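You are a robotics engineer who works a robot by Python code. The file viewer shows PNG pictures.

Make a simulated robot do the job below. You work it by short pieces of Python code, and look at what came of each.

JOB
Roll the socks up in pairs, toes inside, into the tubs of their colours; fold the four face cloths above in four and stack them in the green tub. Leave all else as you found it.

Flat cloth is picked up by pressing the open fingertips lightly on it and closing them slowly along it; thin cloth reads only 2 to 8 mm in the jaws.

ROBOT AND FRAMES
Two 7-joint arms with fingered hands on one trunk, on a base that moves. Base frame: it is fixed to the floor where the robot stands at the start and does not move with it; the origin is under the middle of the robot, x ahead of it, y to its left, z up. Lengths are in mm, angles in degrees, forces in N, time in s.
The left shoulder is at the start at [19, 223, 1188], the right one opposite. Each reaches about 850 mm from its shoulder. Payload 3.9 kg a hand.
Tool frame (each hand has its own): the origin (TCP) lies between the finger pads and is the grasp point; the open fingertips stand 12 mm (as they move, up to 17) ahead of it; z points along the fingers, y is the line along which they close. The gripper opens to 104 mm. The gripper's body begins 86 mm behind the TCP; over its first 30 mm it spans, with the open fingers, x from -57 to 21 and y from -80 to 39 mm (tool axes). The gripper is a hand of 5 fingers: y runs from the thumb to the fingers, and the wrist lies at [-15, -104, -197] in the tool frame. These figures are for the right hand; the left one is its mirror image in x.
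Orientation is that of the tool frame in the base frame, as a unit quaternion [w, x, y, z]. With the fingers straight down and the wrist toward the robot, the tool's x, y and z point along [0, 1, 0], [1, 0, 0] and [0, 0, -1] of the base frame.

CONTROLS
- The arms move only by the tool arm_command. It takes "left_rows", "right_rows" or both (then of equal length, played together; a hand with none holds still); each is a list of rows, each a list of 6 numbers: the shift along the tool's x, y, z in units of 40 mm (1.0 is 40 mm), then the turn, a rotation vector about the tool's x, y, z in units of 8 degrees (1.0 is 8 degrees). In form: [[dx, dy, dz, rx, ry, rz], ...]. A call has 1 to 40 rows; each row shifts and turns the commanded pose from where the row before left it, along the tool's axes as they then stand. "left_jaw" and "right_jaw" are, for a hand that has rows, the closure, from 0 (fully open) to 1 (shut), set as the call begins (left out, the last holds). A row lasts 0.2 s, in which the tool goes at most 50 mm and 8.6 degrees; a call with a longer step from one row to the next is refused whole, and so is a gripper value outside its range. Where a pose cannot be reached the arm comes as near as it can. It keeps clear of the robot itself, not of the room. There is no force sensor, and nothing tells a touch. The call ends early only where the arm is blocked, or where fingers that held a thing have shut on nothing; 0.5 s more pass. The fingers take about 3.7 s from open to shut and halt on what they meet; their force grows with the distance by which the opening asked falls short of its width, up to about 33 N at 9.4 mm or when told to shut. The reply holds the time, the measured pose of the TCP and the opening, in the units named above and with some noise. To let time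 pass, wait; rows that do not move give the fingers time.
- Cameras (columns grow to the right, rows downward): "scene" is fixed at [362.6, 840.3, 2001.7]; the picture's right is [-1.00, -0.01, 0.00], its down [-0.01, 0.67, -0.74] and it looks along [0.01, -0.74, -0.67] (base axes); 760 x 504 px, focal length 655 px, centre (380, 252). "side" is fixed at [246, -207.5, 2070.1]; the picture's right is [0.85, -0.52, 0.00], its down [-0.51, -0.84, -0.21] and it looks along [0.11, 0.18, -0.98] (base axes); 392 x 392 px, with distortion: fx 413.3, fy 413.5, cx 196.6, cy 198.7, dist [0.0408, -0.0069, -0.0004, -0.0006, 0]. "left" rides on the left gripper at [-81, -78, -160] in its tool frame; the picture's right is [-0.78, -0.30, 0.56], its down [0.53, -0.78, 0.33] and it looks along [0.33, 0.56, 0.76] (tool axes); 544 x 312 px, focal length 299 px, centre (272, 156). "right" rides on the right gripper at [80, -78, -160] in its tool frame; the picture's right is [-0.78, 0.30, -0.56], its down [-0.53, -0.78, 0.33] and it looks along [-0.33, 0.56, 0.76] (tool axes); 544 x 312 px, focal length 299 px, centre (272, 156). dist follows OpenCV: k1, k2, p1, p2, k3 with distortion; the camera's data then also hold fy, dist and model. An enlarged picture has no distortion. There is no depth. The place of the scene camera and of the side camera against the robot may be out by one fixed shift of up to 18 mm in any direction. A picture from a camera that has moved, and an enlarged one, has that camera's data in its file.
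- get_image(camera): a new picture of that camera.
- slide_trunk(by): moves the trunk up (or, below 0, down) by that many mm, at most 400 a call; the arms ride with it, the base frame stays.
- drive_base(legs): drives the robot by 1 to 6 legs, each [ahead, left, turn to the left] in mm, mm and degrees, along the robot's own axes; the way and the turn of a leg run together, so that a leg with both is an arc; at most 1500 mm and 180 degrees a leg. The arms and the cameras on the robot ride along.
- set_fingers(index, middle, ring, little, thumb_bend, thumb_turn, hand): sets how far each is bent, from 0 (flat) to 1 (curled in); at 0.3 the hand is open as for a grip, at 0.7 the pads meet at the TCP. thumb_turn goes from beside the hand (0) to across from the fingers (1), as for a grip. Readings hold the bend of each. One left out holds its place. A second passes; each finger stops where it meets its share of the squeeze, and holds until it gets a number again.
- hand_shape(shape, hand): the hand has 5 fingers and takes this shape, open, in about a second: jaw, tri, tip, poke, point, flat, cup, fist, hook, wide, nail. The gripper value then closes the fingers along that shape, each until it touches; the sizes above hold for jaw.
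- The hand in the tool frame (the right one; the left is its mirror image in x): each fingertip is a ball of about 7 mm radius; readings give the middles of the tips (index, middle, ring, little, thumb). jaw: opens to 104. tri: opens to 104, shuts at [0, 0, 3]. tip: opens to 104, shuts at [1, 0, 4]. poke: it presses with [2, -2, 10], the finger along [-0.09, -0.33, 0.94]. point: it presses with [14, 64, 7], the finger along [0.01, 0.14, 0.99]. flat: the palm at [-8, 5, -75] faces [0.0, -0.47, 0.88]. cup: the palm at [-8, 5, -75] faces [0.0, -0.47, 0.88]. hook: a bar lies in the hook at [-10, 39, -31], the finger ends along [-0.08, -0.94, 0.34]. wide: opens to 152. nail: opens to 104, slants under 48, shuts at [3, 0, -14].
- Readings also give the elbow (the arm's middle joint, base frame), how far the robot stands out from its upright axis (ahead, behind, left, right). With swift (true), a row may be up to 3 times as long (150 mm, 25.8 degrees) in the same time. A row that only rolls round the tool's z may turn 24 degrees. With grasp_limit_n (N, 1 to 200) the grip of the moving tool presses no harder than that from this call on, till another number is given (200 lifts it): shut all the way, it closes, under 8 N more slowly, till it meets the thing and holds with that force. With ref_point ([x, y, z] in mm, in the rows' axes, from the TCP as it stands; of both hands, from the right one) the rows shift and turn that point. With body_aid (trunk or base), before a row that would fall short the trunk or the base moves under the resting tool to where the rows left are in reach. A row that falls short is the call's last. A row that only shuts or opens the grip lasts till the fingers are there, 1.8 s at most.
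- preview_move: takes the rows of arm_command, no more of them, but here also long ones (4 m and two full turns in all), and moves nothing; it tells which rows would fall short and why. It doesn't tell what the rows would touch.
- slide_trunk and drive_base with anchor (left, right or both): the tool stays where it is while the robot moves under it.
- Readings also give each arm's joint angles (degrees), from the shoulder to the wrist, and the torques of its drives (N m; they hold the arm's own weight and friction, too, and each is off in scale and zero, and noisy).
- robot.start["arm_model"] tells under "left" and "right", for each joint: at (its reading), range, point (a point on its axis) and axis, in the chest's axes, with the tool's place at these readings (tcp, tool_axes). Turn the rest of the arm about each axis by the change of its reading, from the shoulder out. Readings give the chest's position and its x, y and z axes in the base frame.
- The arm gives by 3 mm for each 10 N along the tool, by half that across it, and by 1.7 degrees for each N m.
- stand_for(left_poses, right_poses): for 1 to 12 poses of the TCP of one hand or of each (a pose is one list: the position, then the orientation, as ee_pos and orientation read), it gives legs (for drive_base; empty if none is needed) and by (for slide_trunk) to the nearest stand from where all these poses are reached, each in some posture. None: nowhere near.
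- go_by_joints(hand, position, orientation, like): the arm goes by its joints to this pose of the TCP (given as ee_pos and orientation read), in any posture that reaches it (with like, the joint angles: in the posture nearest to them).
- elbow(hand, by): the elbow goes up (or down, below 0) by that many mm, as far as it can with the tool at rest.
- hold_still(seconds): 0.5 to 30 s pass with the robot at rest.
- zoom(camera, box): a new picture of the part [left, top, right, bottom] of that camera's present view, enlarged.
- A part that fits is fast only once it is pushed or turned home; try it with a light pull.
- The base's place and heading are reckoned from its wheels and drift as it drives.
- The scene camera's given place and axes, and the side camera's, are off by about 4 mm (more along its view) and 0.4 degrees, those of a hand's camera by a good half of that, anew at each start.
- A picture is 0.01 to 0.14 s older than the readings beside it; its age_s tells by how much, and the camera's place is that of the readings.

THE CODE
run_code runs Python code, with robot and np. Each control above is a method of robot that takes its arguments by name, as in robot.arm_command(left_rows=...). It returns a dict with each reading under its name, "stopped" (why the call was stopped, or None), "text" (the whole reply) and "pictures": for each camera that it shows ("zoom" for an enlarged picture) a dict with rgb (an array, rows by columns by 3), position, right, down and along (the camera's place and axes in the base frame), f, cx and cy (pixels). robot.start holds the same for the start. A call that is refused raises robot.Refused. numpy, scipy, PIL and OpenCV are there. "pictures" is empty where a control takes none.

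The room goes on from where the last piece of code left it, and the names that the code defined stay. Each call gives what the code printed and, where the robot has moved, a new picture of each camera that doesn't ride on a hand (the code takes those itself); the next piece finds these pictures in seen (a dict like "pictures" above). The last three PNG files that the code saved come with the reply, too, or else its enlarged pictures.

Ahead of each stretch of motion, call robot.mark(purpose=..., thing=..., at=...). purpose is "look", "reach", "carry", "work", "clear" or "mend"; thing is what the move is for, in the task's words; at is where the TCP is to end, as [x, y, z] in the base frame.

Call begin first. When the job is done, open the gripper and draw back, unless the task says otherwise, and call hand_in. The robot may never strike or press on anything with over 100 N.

Request:
begin()

```text
The code runs in /workdir/runs/start0.
t: 0.0
left_ee_pos: [365.2, 51.3, 1519.0]
left_orientation: [0.0, 0.707, 0.707, 0.001]
left_finger_gap: 103.7
left_shape: jaw
left_bend: [0.3, 0.3, 0.3, 0.3, 0.3, 0.97]
left_fingertips: [[-7.0, 57.5, 2.9], [11.2, 58.4, 4.2], [28.4, 59.7, 0.1], [43.4, 57.5, -18.6], [0.7, -59.7, 1.2]]
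left_joint angles: [160.9, 5.2, -100.3, 42.7, -62.7, 108.5, -140.9]
left_joint torques: [8.48, 2.41, 1.54, -3.57, -0.38, -0.6, 0.03]
left_elbow: [139.0, 233.0, 1493.0]
right_ee_pos: [414.5, -286.4, 1467.2]
right_orientation: [0.0, 0.707, 0.707, 0.0]
right_finger_gap: 103.7
right_shape: jaw
right_bend: [0.3, 0.3, 0.3, 0.3, 0.3, 0.97]
right_fingertips: [[5.0, 58.6, 2.9], [-10.9, 58.3, 4.2], [-28.6, 59.1, 0.4], [-42.9, 56.5, -19.0], [0.2, -59.5, 2.3]]
right_joint angles: [-25.2, 143.5, 80.8, 60.5, 105.1, -105.9, 24.5]
right_joint torques: [9.41, 5.88, 2.96, -2.85, -0.29, 0.77, -0.12]
right_elbow: [146.0, -402.0, 1432.0]
trunk travel left (down, up): [-303.0, 88.0]
robot x, y, heading: [-0.2, 0.0, 0.0]
stands out: [490.0, 370.0, 300.0, 470.0]
chest position: [-21.2, -1.4, 1188.7]
chest axes: [[0.9996, 0.0, -0.0298], [0.0, 1.0, 0.0012], [0.0298, -0.0012, 0.9996]]
at 0 s; pictures: scene, side
```

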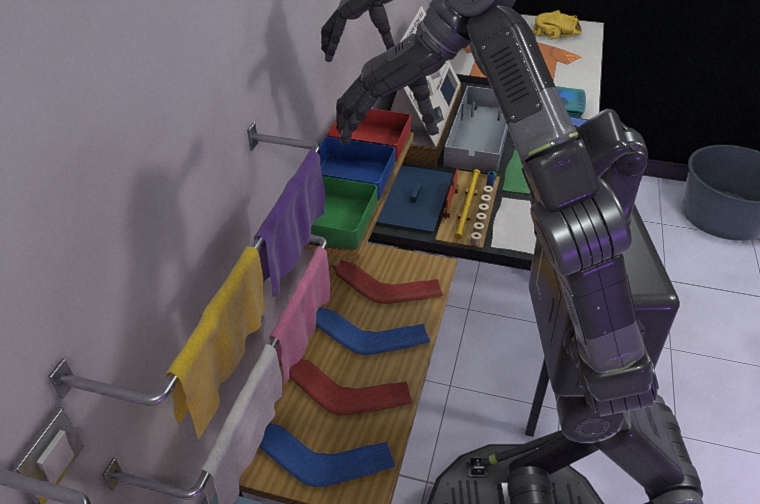

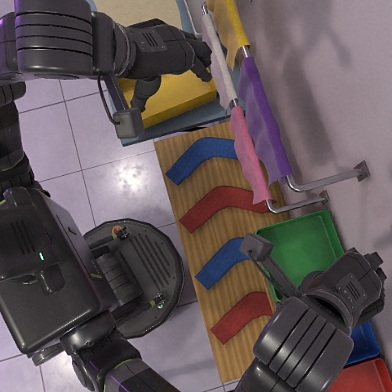

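```python
import numpy as np, cv2
from PIL import Image
print(robot.start.keys())
print(robot.start['arm_model'])
print(robot.start['text'])
for k,v in robot.start['pictures'].items():
    print(k, {a:b for a,b in v.items() if a!='rgb'})
def save(p,name,s=1):
    im=Image.fromarray(p['rgb'] if isinstance(p,dict) else p)
    if s!=1: im=im.resize((int(im.width*s),int(im.height*s)),Image.LANCZOS)
    im.save(name)
z=robot.zoom(camera='scene',box=[140,90,500,504])
print(z['text'])
print({a:(b if a!='rgb' else b.shape) for a,b in z['pictures']['zoom'].items()})
save(z['pictures']['zoom'],'a.png')
z2=robot.zoom(camera='side',box=[130,0,392,392])
print(z2['text'])
save(z2['pictures']['zoom'],'b.png')
```

```text
dict_keys(['stopped', 'text', 't', 'left_ee_pos', 'left_orientation', 'left_finger_gap', 'left_shape', 'left_bend', 'left_fingertips', 'left_joint angles', 'left_joint torques', 'left_elbow', 'right_ee_pos', 'right_orientation', 'right_finger_gap', 'right_shape', 'right_bend', 'right_fingertips', 'right_joint angles', 'right_joint torques', 'right_elbow', 'trunk travel left (down, up)', 'robot x, y, heading', 'stands out', 'chest position', 'chest axes', 'pictures', 'arm_model'])
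{'left': {'at': [160.85, 5.19, -100.3, 42.69, -62.75, 108.53, -140.91], 'range': [[-66.0, 170.0], [-23.0, 147.0], [-147.0, 147.0], [2.0, 144.0], [-164.0, 164.0], [-115.0, 115.0], [-172.0, 172.0]], 'point': [[39.8, 154.9, 0.4], [39.8, 224.4, 0.3], [71.9, 233.4, 92.8], [150.7, 234.8, 309.1], [188.5, 192.7, 390.1], [265.4, 69.9, 536.0], [299.9, 69.9, 493.2]], 'axis': [[0.0, -1.0, 0.0012], [-0.9447, 0.0004, 0.3279], [-0.3265, -0.0915, -0.9407], [0.9242, 0.1776, -0.3381], [-0.3743, 0.597, -0.7095], [0.4906, 0.7768, 0.3948], [-0.6272, 0.0002, 0.7789]], 'slides': [False, False, False, False, False, False, False], 'tcp': [376.2, 54.8, 342.2], 'tool_axes': [[-0.0006, 1.0, -0.0008], [0.9995, 0.0006, 0.0322], [0.0322, -0.0008, -0.9995]]}, 'right': {'at': [-25.22, 143.53, 80.82, 60.52, 105.14, -105.91, 24.45], 'range': [[-66.0, 170.0], [-23.0, 147.0], [-147.0, 147.0], [2.0, 144.0], [-164.0, 164.0], [-115.0, 115.0], [-172.0, 172.0]], 'point': [[39.8, -152.2, 0.8], [39.8, -221.7, 0.9], [73.4, -280.0, 72.4], [159.9, -400.3, 248.7], [211.5, -379.8, 330.4], [316.7, -297.7, 486.8], [351.1, -297.7, 443.9]], 'axis': [[0.0, -1.0, 0.0012], [-0.9048, 0.0005, 0.4259], [0.3425, -0.5936, 0.7282], [-0.8528, 0.1289, 0.5061], [0.5118, 0.3993, 0.7607], [0.3232, -0.9099, 0.2602], [0.6252, -0.0011, -0.7805]], 'slides': [False, False, False, False, False, False, False], 'tcp': [427.0, -283.0, 292.7], 'tool_axes': [[-0.0002, 1.0, -0.0016], [0.9996, 0.0002, 0.0296], [0.0296, -0.0016, -0.9996]]}}
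t: 0.0
left_ee_pos: [365.2, 51.3, 1519.0]
left_orientation: [0.0, 0.707, 0.707, 0.001]
left_finger_gap: 103.7
left_shape: jaw
left_bend: [0.3, 0.3, 0.3, 0.3, 0.3, 0.97]
left_fingertips: [[-7.0, 57.5, 2.9], [11.2, 58.4, 4.2], [28.4, 59.7, 0.1], [43.4, 57.5, -18.6], [0.7, -59.7, 1.2]]
left_joint angles: [160.9, 5.2, -100.3, 42.7, -62.7, 108.5, -140.9]
left_joint torques: [8.48, 2.41, 1.54, -3.57, -0.38, -0.6, 0.03]
left_elbow: [139.0, 233.0, 1493.0]
right_ee_pos: [414.5, -286.4, 1467.2]
right_orientation: [0.0, 0.707, 0.707, 0.0]
right_finger_gap: 103.7
right_shape: jaw
right_bend: [0.3, 0.3, 0.3, 0.3, 0.3, 0.97]
right_fingertips: [[5.0, 58.6, 2.9], [-10.9, 58.3, 4.2], [-28.6, 59.1, 0.4], [-42.9, 56.5, -19.0], [0.2, -59.5, 2.3]]
right_joint angles: [-25.2, 143.5, 80.8, 60.5, 105.1, -105.9, 24.5]
right_joint torques: [9.41, 5.88, 2.96, -2.85, -0.29, 0.77, -0.12]
right_elbow: [146.0, -402.0, 1432.0]
trunk travel left (down, up): [-303.0, 88.0]
robot x, y, heading: [-0.2, 0.0, 0.0]
stands out: [490.0, 370.0, 300.0, 470.0]
chest position: [-21.2, -1.4, 1188.7]
chest axes: [[0.9996, 0.0, -0.0298], [0.0, 1.0, 0.0012], [0.0298, -0.0012, 0.9996]]
scene {'position': array([ 362.6,  840.3, 2001.7]), 'right': array([-1.    , -0.0099,  0.    ]), 'down': array([-0.0066,  0.6681, -0.744 ]), 'along': array([ 0.0074, -0.744 , -0.6681]), 'f': 655.4, 'cx': 380.0, 'cy': 252.0, 'age_s': 0.088}
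right {'position': array([ 335.8, -205.9, 1627. ]), 'right': array([ 0.2951, -0.7777,  0.555 ]), 'down': array([-0.7776, -0.5331, -0.3336]), 'along': array([ 0.5554, -0.3331, -0.762 ]), 'f': 298.6, 'cx': 272.0, 'cy': 156.0, 'age_s': 0.018}
left {'position': array([ 286.7,  -30.1, 1678.2]), 'right': array([-0.2952, -0.7744, -0.5596]), 'down': array([-0.7756,  0.5364, -0.3329]), 'along': array([ 0.5579,  0.3357, -0.759 ]), 'f': 298.6, 'cx': 272.0, 'cy': 156.0, 'age_s': 0.018}
side {'position': array([ 246. , -207.5, 2070.1]), 'right': array([ 0.8545, -0.5195,  0.    ]), 'down': array([-0.5078, -0.8353, -0.2109]), 'along': array([ 0.1096,  0.1802, -0.9775]), 'f': 413.3, 'cx': 196.6, 'cy': 198.7, 'fy': 413.5, 'dist': array([ 0.0408, -0.0069, -0.0004, -0.0006,  0.    ]), 'model': 'radial', 'age_s': 0.1}
1.22 times; it has an f, cx and cy of its own
{'position': array([ 362.6,  840.3, 2001.7]), 'right': array([-1.    , -0.0099,  0.    ]), 'down': array([-0.0066,  0.6681, -0.744 ]), 'along': array([ 0.0074, -0.744 , -0.6681]), 'f': 797.9, 'cx': 453.0, 'cy': 197.2, 'age_s': 0.088, 'rgb': (504, 760, 3)}
1.01 times; it has an f, cx and cy of its own
at 0 s; pictures: a.png, b.png
```

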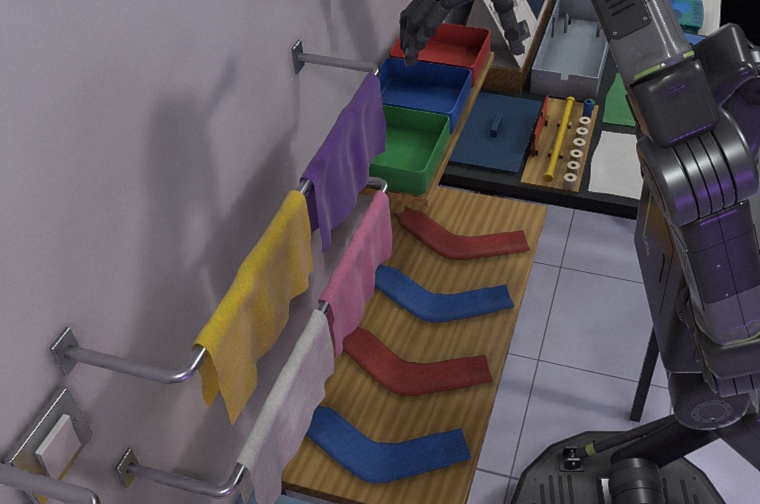

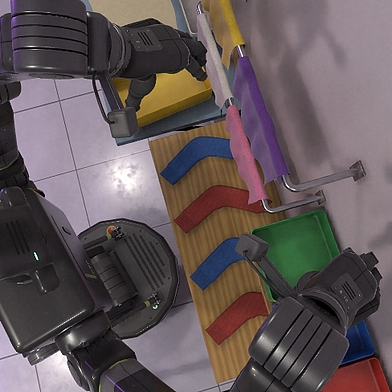

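```python
L=robot.get_image(camera='left')['pictures']['left']; R=robot.get_image(camera='right')['pictures']['right']
save(L,'a.png',2); save(R,'b.png',2)
S0=robot.start['pictures']['scene']; D0=robot.start['pictures']['side']
z=robot.zoom(camera='scene',box=[230,230,470,504]); save(z['pictures']['zoom'],'c.png',1.5)
```

```text
at 0 s; pictures: a.png, b.png, c.png
```

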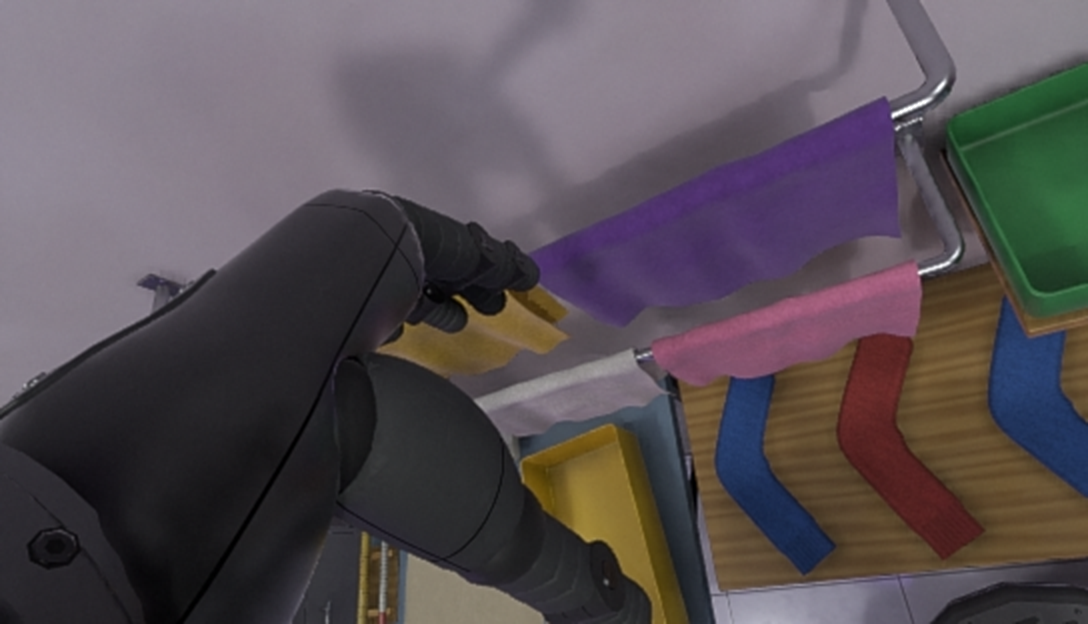

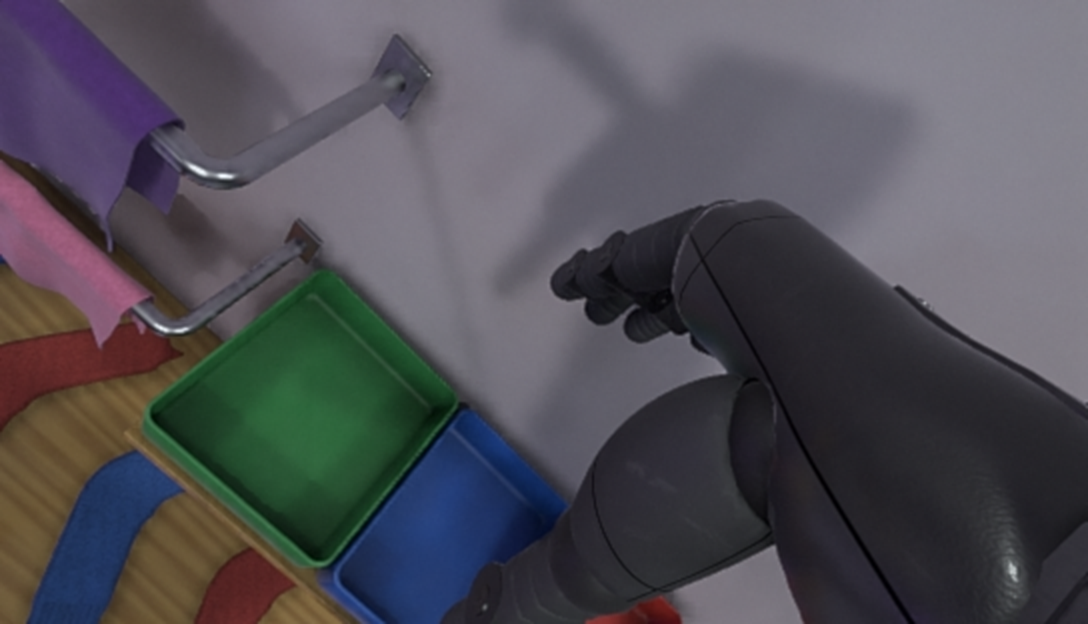

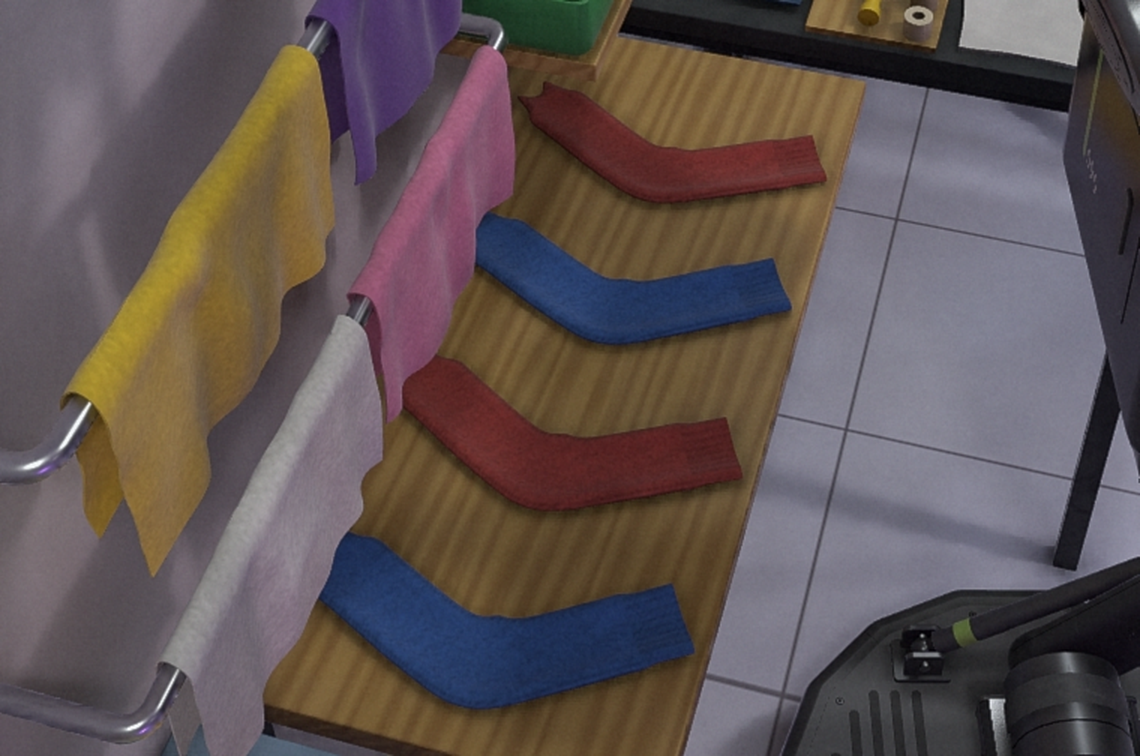

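```python
from scipy.spatial.transform import Rotation as Rot
from PIL import ImageDraw
def ray(p,u,v):
    fy=p.get('fy',p['f'])
    x=(u-p['cx'])/p['f']; y=(v-p['cy'])/fy
    if p.get('dist') is not None and np.any(p['dist']):
        K=np.array([[p['f'],0,p['cx']],[0,fy,p['cy']],[0,0,1.]])
        x,y=cv2.undistortPoints(np.array([[[u,v]]],float),K,np.array(p['dist'],float))[0,0]
    d=np.array(p['along'])+x*np.array(p['right'])+y*np.array(p['down'])
    return np.array(p['position'],float),d/np.linalg.norm(d)
def onz(p,u,v,z):
    o,d=ray(p,u,v); return o+d*(z-o[2])/d[2]
def onplane(p,u,v,ax,val):
    o,d=ray(p,u,v); return o+d*(val-o[ax])/d[ax]
def tri(*obs):
    A=np.zeros((3,3));b=np.zeros(3);rs=[]
    for p,u,v in obs:
        o,d=ray(p,u,v);M=np.eye(3)-np.outer(d,d);A+=M;b+=M@o;rs.append((o,M))
    X=np.linalg.solve(A,b)
    return X.round(1),[round(float(np.linalg.norm(M@(X-o))),1) for o,M in rs]
def proj(p,X):
    X=np.array(X,float)-p['position']
    x=X@p['right'];y=X@p['down'];z=X@p['along'];x=x/z;y=y/z
    if p.get('dist') is not None:
        k1,k2,p1,p2,k3=p['dist'];r2=x*x+y*y;f=1+k1*r2+k2*r2*r2+k3*r2**3
        x,y=x*f+2*p1*x*y+p2*(r2+2*x*x),y*f+p1*(r2+2*y*y)+2*p2*x*y
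    return np.stack([p['cx']+p['f']*x,p['cy']+p.get('fy',p['f'])*y],-1)
def scaled(p,s):
    q=dict(p); im=Image.fromarray(p['rgb']); q['rgb']=np.array(im.resize((int(im.width*s),int(im.height*s)),Image.LANCZOS))
    q['f']=p['f']*s; q['cx']=p['cx']*s; q['cy']=p['cy']*s
    if 'fy' in p: q['fy']=p['fy']*s
    return q
def Z(cam,box,name=None,s=1):
    p=robot.zoom(camera=cam,box=[int(b) for b in box])['pictures']['zoom']
    if s!=1:p=scaled(p,s)
    if name: save(p,name)
    return p
L2=scaled(L,2);R2=scaled(R,2)
za=Z('side',[140,100,310,270],'a.png',2.5)
zb=Z('side',[180,222,392,392],'b.png',2.5)
zc=Z('scene',[290,90,470,290],'c.png',1.5)
```

```text
at 0 s; pictures: a.png, b.png, c.png
```

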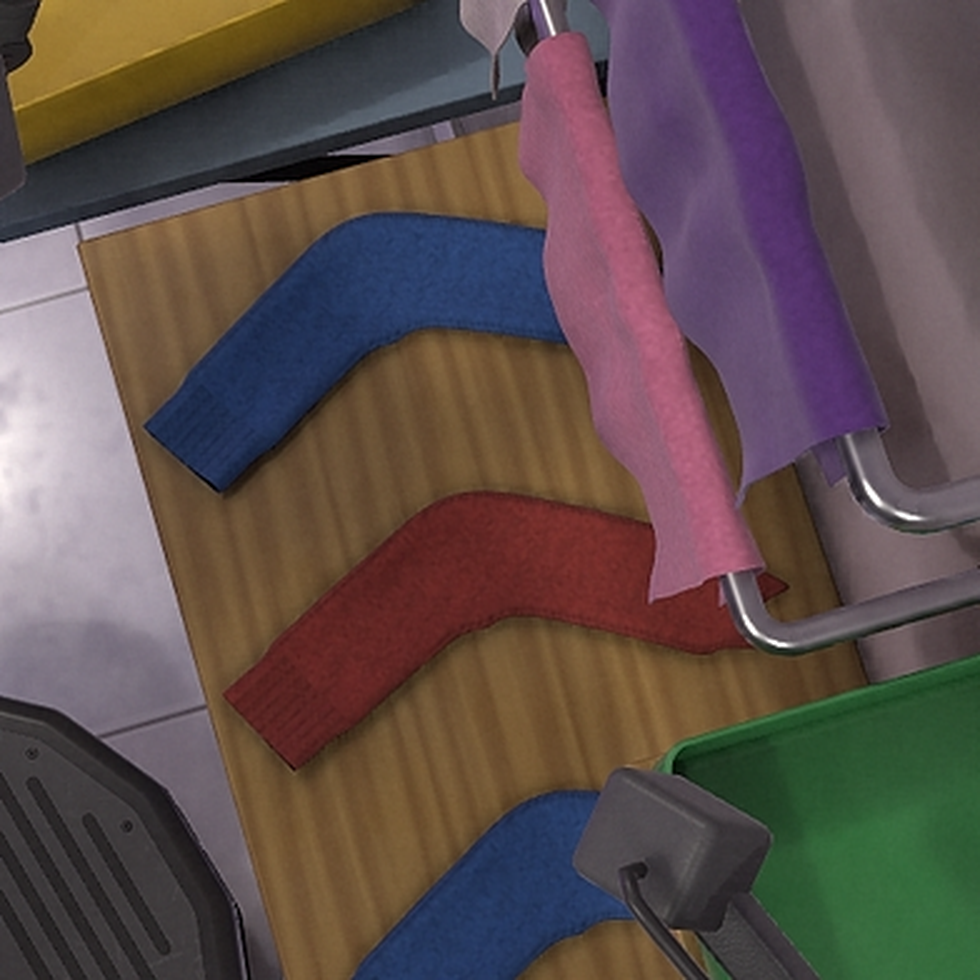

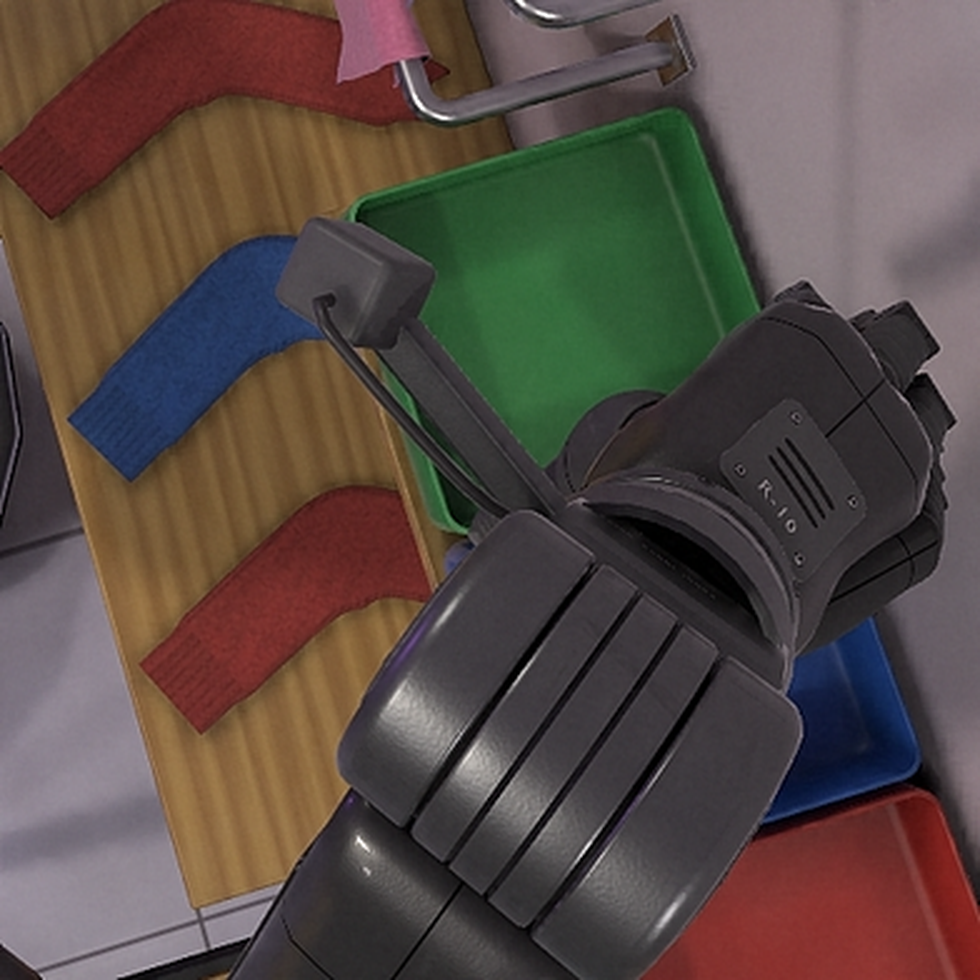

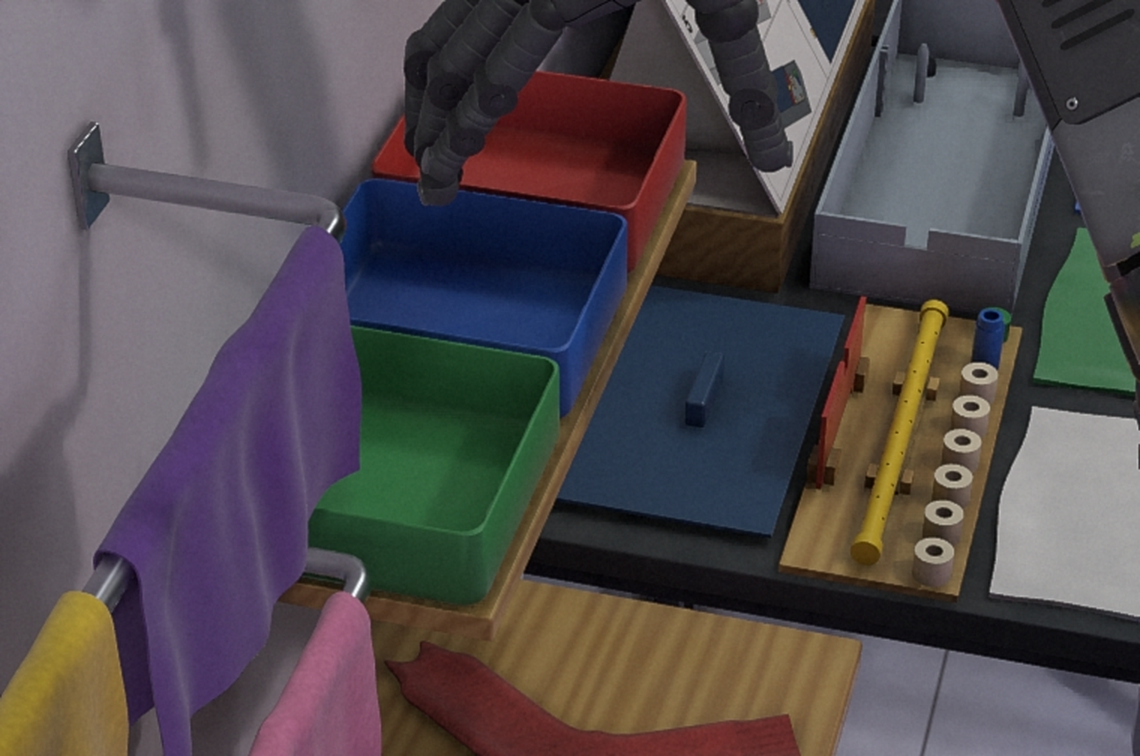

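```python
zs=scaled(z['pictures']['zoom'],1.5)
print('blue1 cuff a',tri((zs,693,652),(za,146,427),(L2,806,574)))
print('blue1 cuff b',tri((zs,673,585),(za,220,492),(L2,835,548)))
print('red1 cuff a',tri((zs,741,477),(za,224,695),(L2,946,558)))
print('red1 cuff b',tri((zs,726,418),(za,295,769),(L2,985,532)))
print('blue2 cuff a',tri((zs,791,309),(zb,68,418)))
print('blue2 cuff b',tri((zs,773,259),(zb,133,482)))
print('red2 cuff a',tri((zs,826,180),(zb,140,664)))
print('red2 cuff b',tri((zs,812,136),(zb,202,734)))
print('table right front',tri((zs,865,83),(zb,192,907)))
print('table left front',tri((za,79,244),(L2,721,590)))
print('red1 toe',tri((za,789,588),(R2,185,353)))
print('upper plate',tri((zc,88,176),(R2,400,78),(D0,362,172)))
print('lower plate',tri((zb,676,52),(R2,303,243)))
print('upper bend',tri((zc,332,215),(R2,218,175),(L2,940,85),(za,895,510)))
print('lower bend',tri((zc,355,568),(R2,172,327),(L2,955,255),(za,775,638)))
print('purple right end top',tri((zc,320,228),(R2,168,125),(L2,889,108),(za,865,428)))
print('pink right end top',tri((zc,345,593),(R2,143,303),(L2,918,268),(za,742,570)))
print('pink left end top',tri((zs,360,294),(L2,654,352),(za,558,36)))
print('green FL',tri((zc,480,533),(R2,147,415),(L2,1033,312),(za,672,750)))
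print('green FR',tri((zc,556,362),(R2,320,566),(zb,445,527)))
print('green BL',tri((R2,322,270),(L2,950,120),(zb,688,112)))
print('blue FL',tri((zc,566,349),(R2,330,575)))
print('blue BR',tri((zc,362,182),(zb,917,772)))
print('shelf FL',tri((zc,493,620),(R2,125,433),(L2,1030,337)))
```

```text
blue1 cuff a (array([346.3, 146.6, 800.8]), [6.1, 1.6, 7.6])
blue1 cuff b (array([360.8,  95.1, 806. ]), [5.9, 3.0, 6.9])
red1 cuff a (array([306.8,  -4.9, 801.8]), [5.5, 1.8, 7.3])
red1 cuff b (array([317.3, -57.5, 807.1]), [5.1, 1.9, 6.0])
blue2 cuff a (array([ 256.4, -175.3,  804.3]), [2.5, 2.5])
blue2 cuff b (array([ 270.4, -231.4,  805.6]), [3.2, 3.2])
red2 cuff a (array([ 216.5, -329. ,  805.5]), [2.1, 2.1])
red2 cuff b (array([ 227.1, -384.3,  808.1]), [2.7, 2.7])
table right front (array([ 168.8, -468.5,  799. ]), [1.6, 1.6])
table left front (array([370. , 254.8, 810.7]), [4.6, 4.6])
red1 toe (array([1029.8,    2.9, -763.6]), [0.3, 0.3])
upper plate (array([ 604. , -185.5, 1362.2]), [1.4, 3.6, 4.1])
lower plate (array([ 599.7, -186.5, 1152.3]), [1.8, 1.8])
upper bend (array([ 486. , -149.5, 1365. ]), [2.6, 1.4, 4.9, 4.4])
lower bend (array([ 487.9, -149.1, 1145.2]), [2.1, 2.7, 4.0, 4.1])
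purple right end top (array([ 488.7, -124.4, 1373.1]), [1.8, 1.5, 3.4, 3.3])
pink right end top (array([ 491.1, -122.5, 1150.8]), [2.3, 0.4, 4.5, 2.7])
pink left end top (array([ 551.9,  106.5, 1148.9]), [1.6, 4.5, 3.2])
green FL (array([ 424. , -166.4, 1151.5]), [4.0, 3.2, 7.0, 3.3])
green FR (array([ 381.6, -318.5, 1154.9]), [0.6, 2.8, 3.3])
green BL (array([ 585. , -211.9, 1162.8]), [4.0, 4.1, 3.9])
blue FL (array([ 378.9, -328.2, 1157.6]), [2.4, 2.4])
blue BR (array([ 506.1, -520.1, 1147.4]), [3.2, 3.2])
shelf FL (array([ 418. , -159.3, 1098.7]), [3.6, 1.3, 3.3])
at 0 s; pictures: none, as the robot has not moved
```

```python
a=Z('scene',[325,250,451,334],'a.png',1.5)
b=Z('scene',[255,410,401,504],'b.png',1.5)
c=Z('left',[330,130,544,312],'c.png',2)
```

```text
at 0 s; pictures: a.png, b.png, c.png
```

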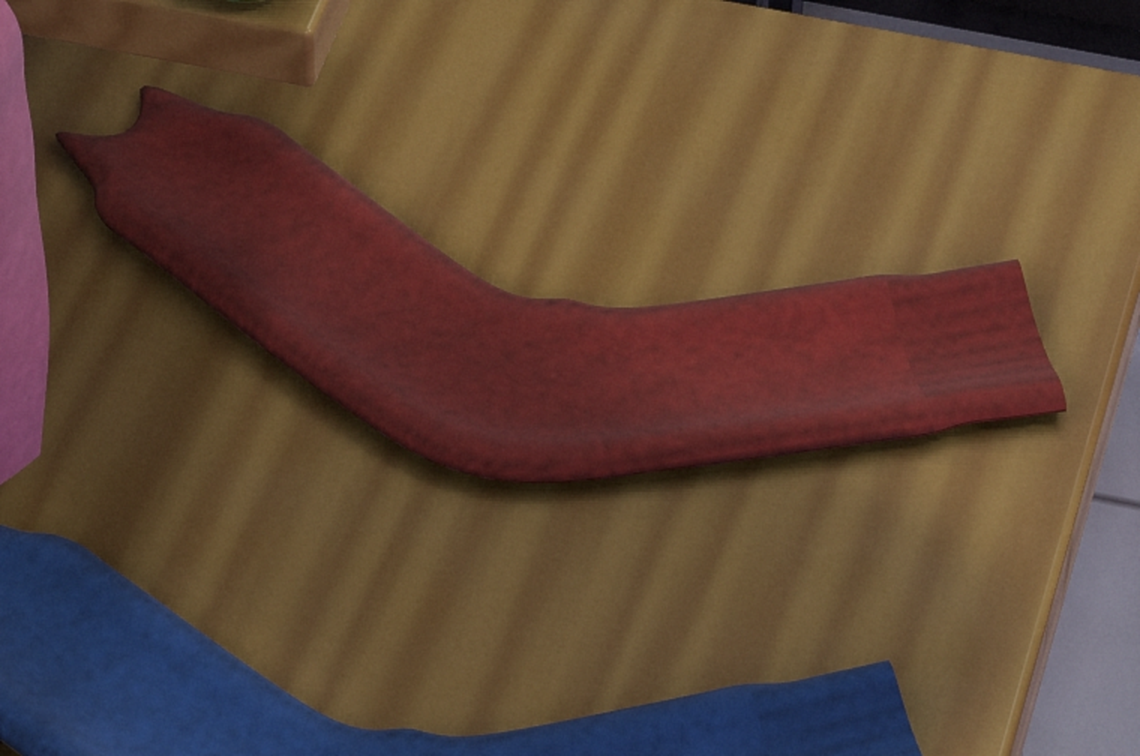

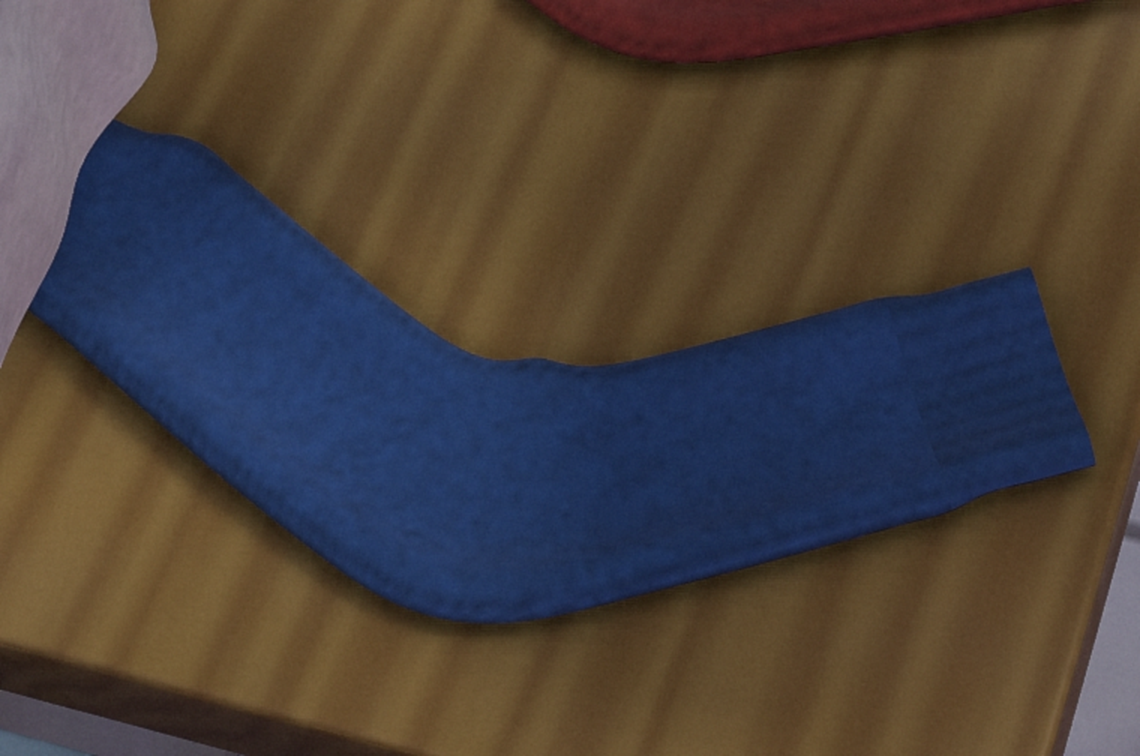

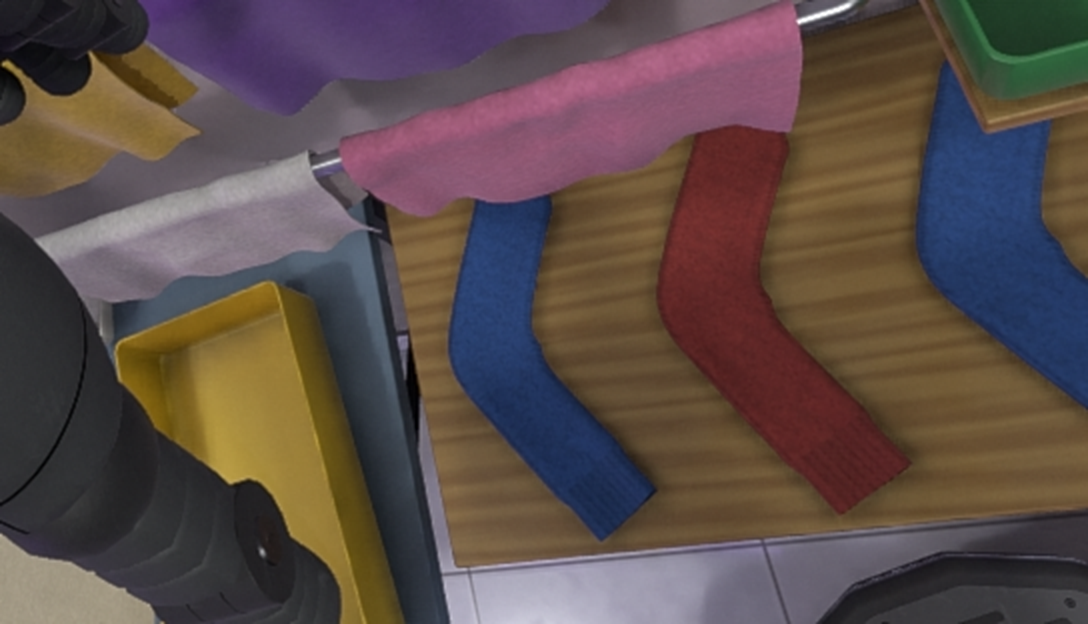

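```python
from scipy.optimize import least_squares
l3=c
tag={id(zs):'scene',id(zc):'scene',id(za):'side',id(zb):'side',id(L2):'left',id(R2):'right',id(l3):'left',id(D0):'side'}
OBS=[[(zs,693,652),(za,146,427),(l3,603,541)],
[(zs,673,585),(za,220,492),(l3,656,492)],
[(zs,741,477),(za,224,695),(l3,843,514)],
[(zs,726,418),(za,295,769),(l3,911,466)],
[(zs,791,309),(zb,68,418)],[(zs,773,259),(zb,133,482)],[(zs,826,180),(zb,140,664)],[(zs,812,136),(zb,202,734)],
[(zs,865,83),(zb,192,907)],[(za,79,244),(l3,456,567)],
[(zs,519,99),],
[(zc,88,176),(R2,400,78),(D0,362,172)],
[(zb,676,52),(R2,303,243)],
[(zc,332,215),(R2,218,175),(L2,940,85),(za,895,510)],
[(zc,355,568),(R2,172,327),(L2,955,255),(za,775,638)],
[(zc,320,228),(R2,168,125),(L2,889,108),(za,865,428)],
[(zc,345,593),(R2,143,303),(L2,918,268),(za,742,570)],
[(zc,493,620),(R2,125,433),(l3,986,131)],
[(za,789,588),(R2,185,353)]][:-1]
OBS=[o for o in OBS if len(o)>1]
def corr(p,c):
    q=dict(p); Rm=Rot.from_rotvec(c[3:]).as_matrix()
    q['position']=np.array(p['position'])+c[:3]
    for k in ('right','down','along'): q[k]=Rm@np.array(p[k])
    return q
cams=['scene','side','left','right']
def unpack(x):
    C={k:x[3+6*i:9+6*i].copy() for i,k in enumerate(cams)}
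    C['scene'][:3]+=x[:3];C['side'][:3]+=x[:3]
    return C
def res(x):
    C=unpack(x);r=list(x[:3]/10)
    for i,k in enumerate(cams):
        s=1 if i<2 else .55
        r+=list(x[3+6*i:6+6*i]/(3*s))+list(x[6+6*i:9+6*i]/np.radians(.3*s))
    P=x[27:].reshape(-1,3)
    for X,o in zip(P,OBS):
        for p,u,v in o:
            oo,d=ray(corr(p,C[tag[id(p)]]),u,v); e=(X-oo)-d*((X-oo)@d); r+=list(e/1.2)
    return np.array(r)
x0=np.r_[np.zeros(27),np.concatenate([tri(*o)[0] for o in OBS])]
s=least_squares(res,x0,loss='soft_l1');CAL=unpack(s.x)
for k in CAL: print(k,CAL[k][:3].round(1),np.degrees(CAL[k][3:]).round(2))
print(s.x[27:].reshape(-1,3).round(1)); print(np.abs(res(s.x)[27:]).max())
```

```text
scene [3.3 2.1 3.2] [ 0.16 -0.37 -0.16]
side [5.3 3.2 6.4] [-0.04  0.1  -0.05]
left [-0.8 -0.1  0.3] [0.06 0.18 0.07]
right [ 0.6  0.  -0.4] [-0.02 -0.12 -0.07]
[[ 349.1  150.4  797.5]
 [ 364.4   97.2  800.9]
 [ 309.3   -1.8  797.8]
 [ 320.4  -55.6  802.2]
 [ 261.9 -173.   799.5]
 [ 275.9 -229.7  800.4]
 [ 221.5 -328.3  799. ]
 [ 232.  -384.2  801.2]
 [ 173.  -469.5  790.7]
 [ 373.6  271.2  774.8]
 [ 609.5 -184.7 1361.5]
 [ 616.4 -184.7 1125. ]
 [ 489.7 -148.9 1362.9]
 [ 491.8 -148.9 1141.3]
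 [ 492.4 -123.5 1371.2]
 [ 494.8 -121.7 1147.5]
 [ 420.9 -159.7 1093.9]]
2.252548357114896
at 0 s; pictures: none, as the robot has not moved
```

```python
def C(p,cam): return corr(p,CAL[cam])
zsC=C(zs,'scene')
e=[onz(zsC,865,83,795),onz(zsC,683,755,795)];print(e)
d=e[1]-e[0];print(np.degrees(np.arctan2(d[0],d[1])))
e2=[onz(C(zb,'side'),192,907,795),onz(C(za,'side'),79,244,795)];print(e2);d=e2[1]-e2[0];print(np.degrees(np.arctan2(d[0],d[1])))
TH=np.radians(15.3)
RT=np.array([[np.cos(TH),np.sin(TH),0],[-np.sin(TH),np.cos(TH),0],[0,0,1]]) # table->base
def B(p): return np.array(p,float)@RT.T
def T(p): return np.array(p,float)@RT
def top(p,z=800,ur=(260,660),vr=(-440,400),s=1.5,grid=50,name=None,pts=()):
    us=ur[1]-np.arange(int((ur[1]-ur[0])*s))/s; vs=vr[1]-np.arange(int((vr[1]-vr[0])*s))/s
    U,V=np.meshgrid(us,vs,indexing='ij');X=B(np.stack([U,V,np.full_like(U,z)],-1))
    px=proj(p,X).astype(np.float32)-0.5
    beh=((X-p['position'])@p['along'])<5; px[beh]=-10
    im=cv2.remap(p['rgb'],px[...,0],px[...,1],cv2.INTER_CUBIC)
    im=np.clip(255*(im/255.)**0.8,0,255).astype(np.uint8)
    im=Image.fromarray(im);dr=ImageDraw.Draw(im,'RGBA')
    for u in range(int(np.ceil(ur[0]/grid))*grid,int(ur[1])+1,grid):
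        y=(ur[1]-u)*s;dr.line([(0,y),(im.width,y)],fill=(255,255,255,70));dr.text((2,y),str(u),fill=(255,255,0))
    for v in range(int(np.ceil(vr[0]/grid))*grid,int(vr[1])+1,grid):
        x=(vr[1]-v)*s;dr.line([(x,0),(x,im.height)],fill=(255,255,255,70));dr.text((x+2,2),str(v),fill=(255,255,0))
    for q in pts:
        x=(vr[1]-q[1])*s;y=(ur[1]-q[0])*s;dr.ellipse([x-3,y-3,x+3,y+3],outline=(0,255,0))
    if name: im.save(name)
    return im
top(zsC,name='a.png')
top(C(Z('side',[130,100,392,392]),'side'),name='b.png')
top(C(L,'left'),name='c.png')
print(T(s.x[27:].reshape(-1,3)).round(0))
```

```text
[array([ 174.19329024, -464.9088163 ,  795.        ]), array([356.93607435, 228.04948136, 795.        ])]
14.773356031374115
[array([ 172.77726999, -468.59900535,  795.        ]), array([371.11258711, 263.7264979 , 795.        ])]
15.153861037961612
[[ 297.  237.  797.]
 [ 326.  190.  801.]
 [ 299.   80.  798.]
 [ 324.   31.  802.]
 [ 298.  -98.  799.]
 [ 327. -149.  800.]
 [ 300. -258.  799.]
 [ 325. -309.  801.]
 [ 291. -407.  791.]
 [ 289.  360.  775.]
 [ 637.  -17. 1362.]
 [ 643.  -16. 1125.]
 [ 512.  -14. 1363.]
 [ 514.  -14. 1141.]
 [ 508.   11. 1371.]
 [ 509.   13. 1148.]
 [ 448.  -43. 1094.]]
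at 0 s; pictures: a.png, b.png, c.png
```

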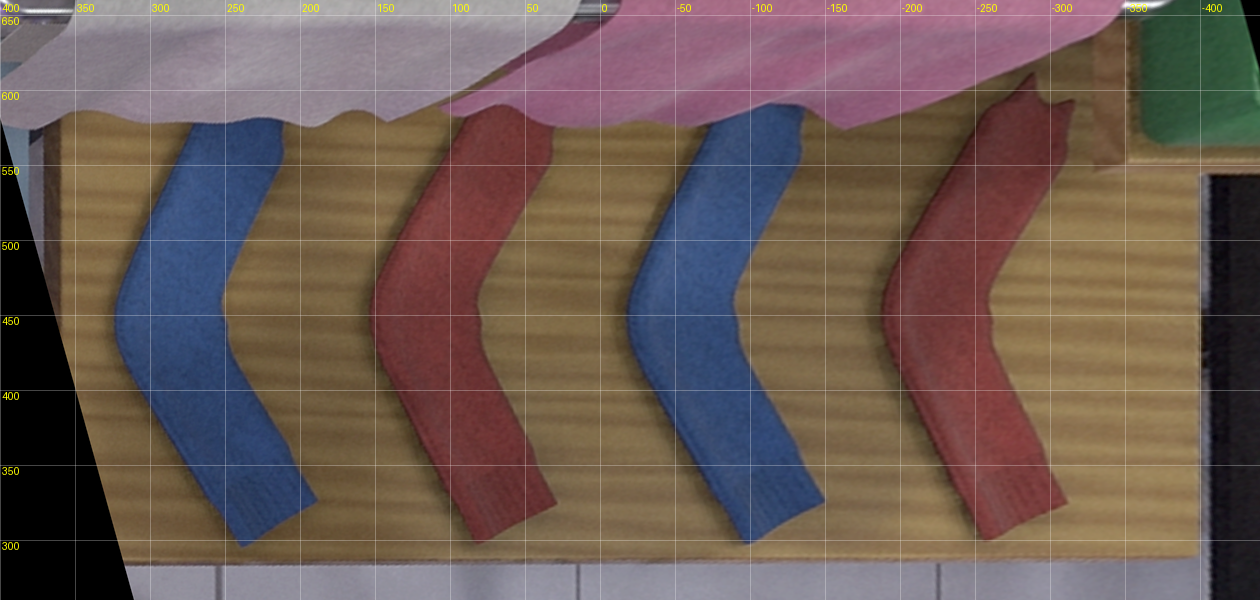

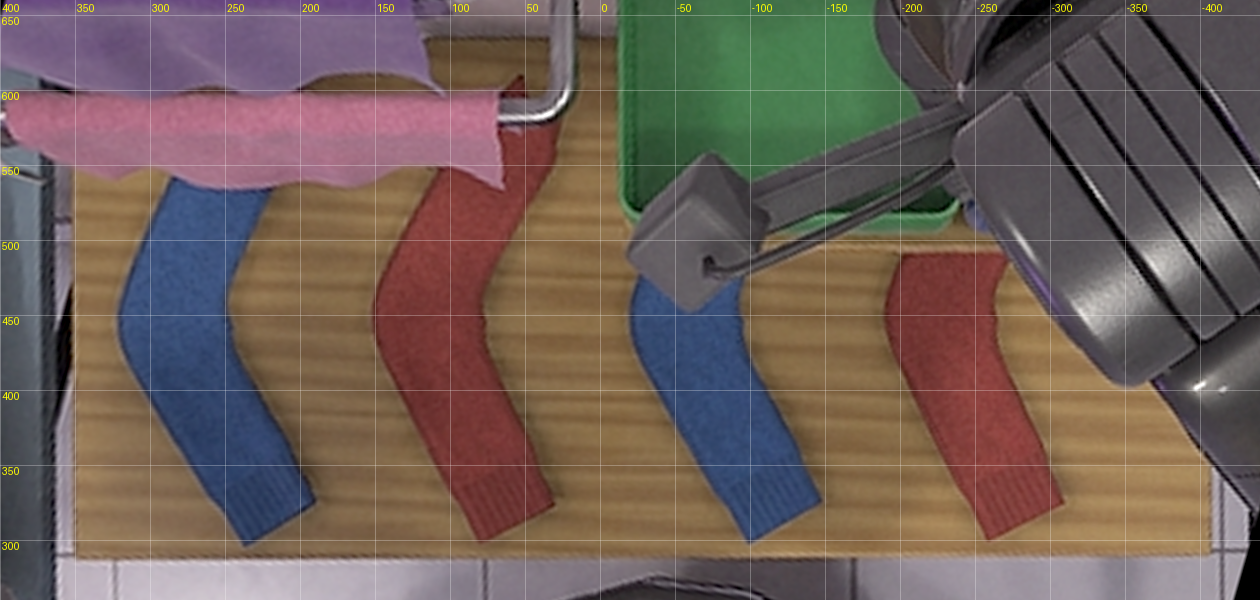

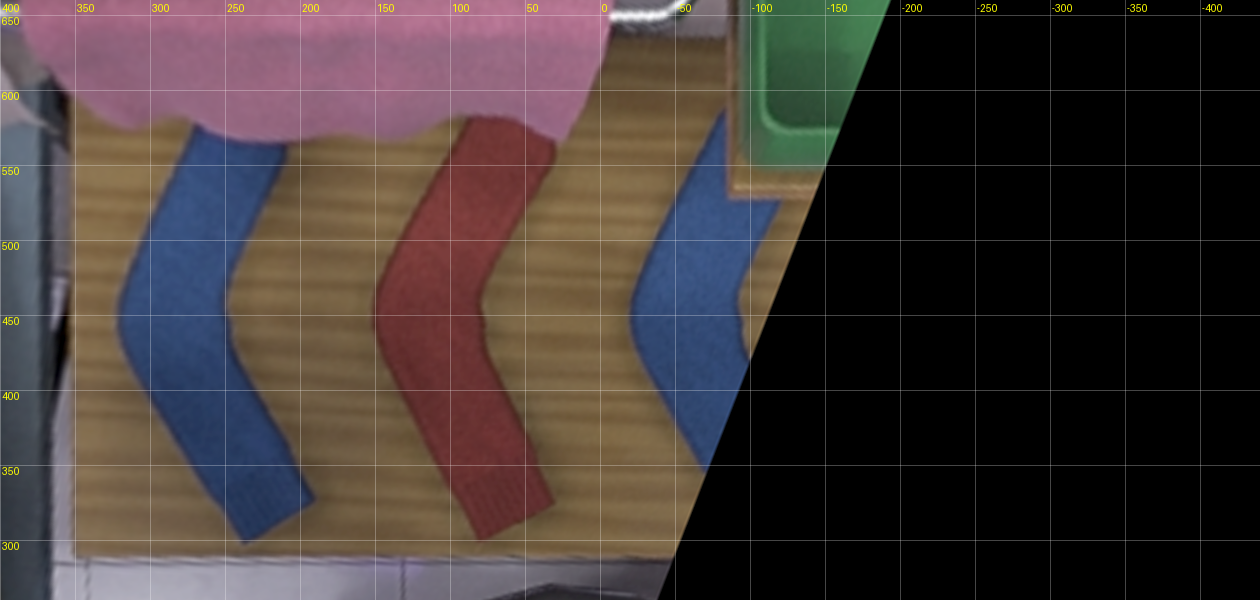

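```python
AM=robot.start['arm_model']
ST=dict(robot.start)
def upd(r):
    for k,v in r.items():
        if k not in('pictures',): ST[k]=v
    return r
def q2R(q): return Rot.from_quat([q[1],q[2],q[3],q[0]]).as_matrix()
def R2q(R): q=Rot.from_matrix(R).as_quat(); return [float(q[3]),float(q[0]),float(q[1]),float(q[2])]
def rod(a,t):
    K=np.array([[0,-a[2],a[1]],[a[2],0,-a[0]],[-a[1],a[0],0]]);return np.eye(3)+np.sin(t)*K+(1-np.cos(t))*K@K
_M={h:dict(ax=[np.array(a)/np.linalg.norm(a) for a in AM[h]['axis']],pt=np.array(AM[h]['point']),at=np.array(AM[h]['at']),rg=np.array(AM[h]['range']),tcp=np.array(AM[h]['tcp']),R=Rot.from_matrix(np.array(AM[h]['tool_axes']).T).as_matrix()) for h in('left','right')}
def chest(): return np.array(ST['chest position'],float),np.array(ST['chest axes'],float).T
def fk(h,q,ch=None):
    m=_M[h];cp,cR=ch or chest();Rm=cR.copy();t=cp.copy();P=[];A=[]
    for i in range(7):
        P.append(Rm@m['pt'][i]+t);A.append(Rm@m['ax'][i])
        Ri=rod(m['ax'][i],np.radians(q[i]-m['at'][i]));t=t+Rm@(m['pt'][i]-Ri@m['pt'][i]);Rm=Rm@Ri
    return Rm@m['tcp']+t,Rm@m['R'],np.array(P),np.array(A)
def ik(h,p,R,q0,ch=None,qn=None,it=100,wn=0.0):
    q=np.array(q0,float);rg=_M[h]['rg']
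    for k in range(it):
        x,Rx,P,A=fk(h,q,ch);e=np.r_[p-x,200*Rot.from_matrix(R@Rx.T).as_rotvec()]
        J=np.vstack([np.cross(A,x-P).T,200*A.T])
        Ji=J.T@np.linalg.inv(J@J.T+100*np.eye(6));dq=np.degrees(Ji@e)
        if qn is not None and k<it-10: dq+=(np.eye(7)-Ji@J)@((np.array(qn)-q)*wn)
        mx=np.abs(dq).max()
        if mx>12:dq*=12/mx
        q=np.clip(q+dq,rg[:,0]+1,rg[:,1]-1)
        if mx<0.02:break
    x,Rx,P,A=fk(h,q,ch)
    return q,np.linalg.norm(np.r_[p-x,200*Rot.from_matrix(R@Rx.T).as_rotvec()])
R0=np.array([[0,1,0],[1,0,0],[0,0,-1.]]).T
def ori(yaw=0,pitch=0,roll=0):
    # table frame; yaw to the left; pitch>0: fingers point forward (toward tool +y); roll about the closing line
    return RT@rod([0,0,1],np.radians(yaw))@rod([0,1,0],-np.radians(pitch))@rod([1,0,0],np.radians(roll))@R0
for h in('left','right'):
    x,Rx,P,A=fk(h,ST[h+'_joint angles']);print(x,P[3],ST[h+'_elbow'])
    x,Rx,P,A=fk(h,np.zeros(7));print('zero',x.round(),Rx.round(2),P.round(),A.round(2))
rng=np.random.default_rng(0)
for h,p,Rr in(('left',B([570,60,800]),ori(-27,15)),('right',B([335,65,800]),ori(25,0))):
    sols=[]
    for k in range(40):
        rg=_M[h]['rg'];q,e=ik(h,p,Rr,rng.uniform(rg[:,0],rg[:,1]))
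        if e<1: sols.append(np.r_[q,T(fk(h,q)[2][3])])
    sols=np.array(sols);print(h);print(sols[np.argsort(sols[:,-1])].round().astype(int))
```

```text
[ 364.72480707   52.83563118 1519.91091228] [ 138.38374598  233.08634465 1493.57027269] [139.0, 233.0, 1493.0]
zero [-42. 208. 339.] [[-0.    0.78 -0.63]
 [ 1.   -0.   -0.  ]
 [-0.   -0.63 -0.78]] [[  19.  153. 1188.]
 [  19.  223. 1188.]
 [  16.  223. 1090.]
 [  29.  223.  860.]
 [   6.  223.  764.]
 [  -0.  223.  558.]
 [  -2.  223.  503.]] [[ 0.   -1.   -0.  ]
 [ 1.    0.   -0.03]
 [ 0.03  0.    1.  ]
 [ 0.   -1.    0.  ]
 [ 0.03  0.    1.  ]
 [ 0.   -1.    0.  ]
 [ 0.03  0.    1.  ]]
[ 414.40568752 -285.1809472  1468.34871453] [ 145.92560672 -402.1433945  1432.0123127 ] [146.0, -402.0, 1432.0]
zero [ -42. -208.  339.] [[-0.    0.78 -0.63]
 [ 1.    0.    0.  ]
 [ 0.   -0.63 -0.78]] [[  19. -154. 1188.]
 [  19. -223. 1188.]
 [  16. -223. 1090.]
 [  29. -223.  860.]
 [   6. -223.  764.]
 [   0. -223.  558.]
 [  -2. -223.  503.]] [[ 0.   -1.   -0.  ]
 [-1.   -0.    0.03]
 [-0.03  0.   -1.  ]
 [ 0.   -1.   -0.  ]
 [-0.03  0.   -1.  ]
 [ 0.   -1.   -0.  ]
 [-0.03  0.   -1.  ]]
left
[[  31  -13  -20   71 -163   53  157  145  185  920]
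 [  31  -13  -20   71 -163   53  157  145  185  920]
 [  31  -13  -20   71 -163   53  157  145  185  920]
 [  30  -15  -17   71   16  -54  -26  143  175  920]
 [  34   -6  -31   71 -158   50  167  152  224  923]
 [  28  -22   -7   71   11  -55  -35  141  140  927]
 [  28  -22   -7   71   11  -55  -35  141  140  927]
 [  45    6  -56   71 -149   42 -171  181  297  959]
 [  45    6  -56   71 -149   42 -171  181  297  959]
 [  52    9  -68   71 -147   38 -161  196  319  984]
 [  63   12  -86   71 -145   31 -144  222  340 1032]
 [  81    8 -118   71 -154   20 -103  261  329 1120]
 [  86    4 -127   71   17  -18   95  270  315 1144]
 [  86    4 -128   71 -163   18  -84  271  314 1146]
 [  88    3 -130   71   14  -18  101  273  309 1152]]
right
[[  -2    0  -35  123  -17  -86   21   71 -198  860]
 [  -2   -1  -35  123  163   86 -160   70 -197  860]
 [  -5   -5  -32  123  -19  -85   15   49 -179  863]
 [  -8  -10  -29  123  159   82 -171   25 -155  869]
 [ -14  -22  -22  123  -25  -77   -4  -16 -101  893]
 [ -14  -22  -22  123  -25  -77   -4  -16 -101  893]
 [ -14  -22  -22  123  -25  -77   -4  -16 -101  893]
 [  53   28  -92  123   13  -88   85  337 -282 1001]
 [  62   27 -101  123 -163   86  -87  361 -271 1035]
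 [  62   27 -102  123   17  -86   94  363 -270 1038]
 [  63   27 -102  123 -163   86  -86  364 -269 1040]
 [  75   23 -115  123   22  -82  106  389 -242 1093]
 [  85   18 -125  123 -155   77  -63  401 -212 1138]
 [  87   17 -127  123   26  -76  119  403 -203 1149]
 [  93   12 -133  123 -153   73  -53  403 -176 1181]
 [  95   10 -135  123   28  -71  129  402 -167 1190]
 [ 103    0 -144  123   29  -65  142  387 -114 1237]
 [ 105   -2 -146  123 -151   63  -35  382 -103 1245]]
at 0 s; pictures: none, as the robot has not moved
```

```python
a=Z('scene',[340,0,760,280],'a.png',1.5)
b=Z('side',[0,0,260,260],'b.png',2.5)
c=Z('scene',[0,140,360,504],'c.png',1.8)
```

```text
at 0 s; pictures: a.png, b.png, c.png
```

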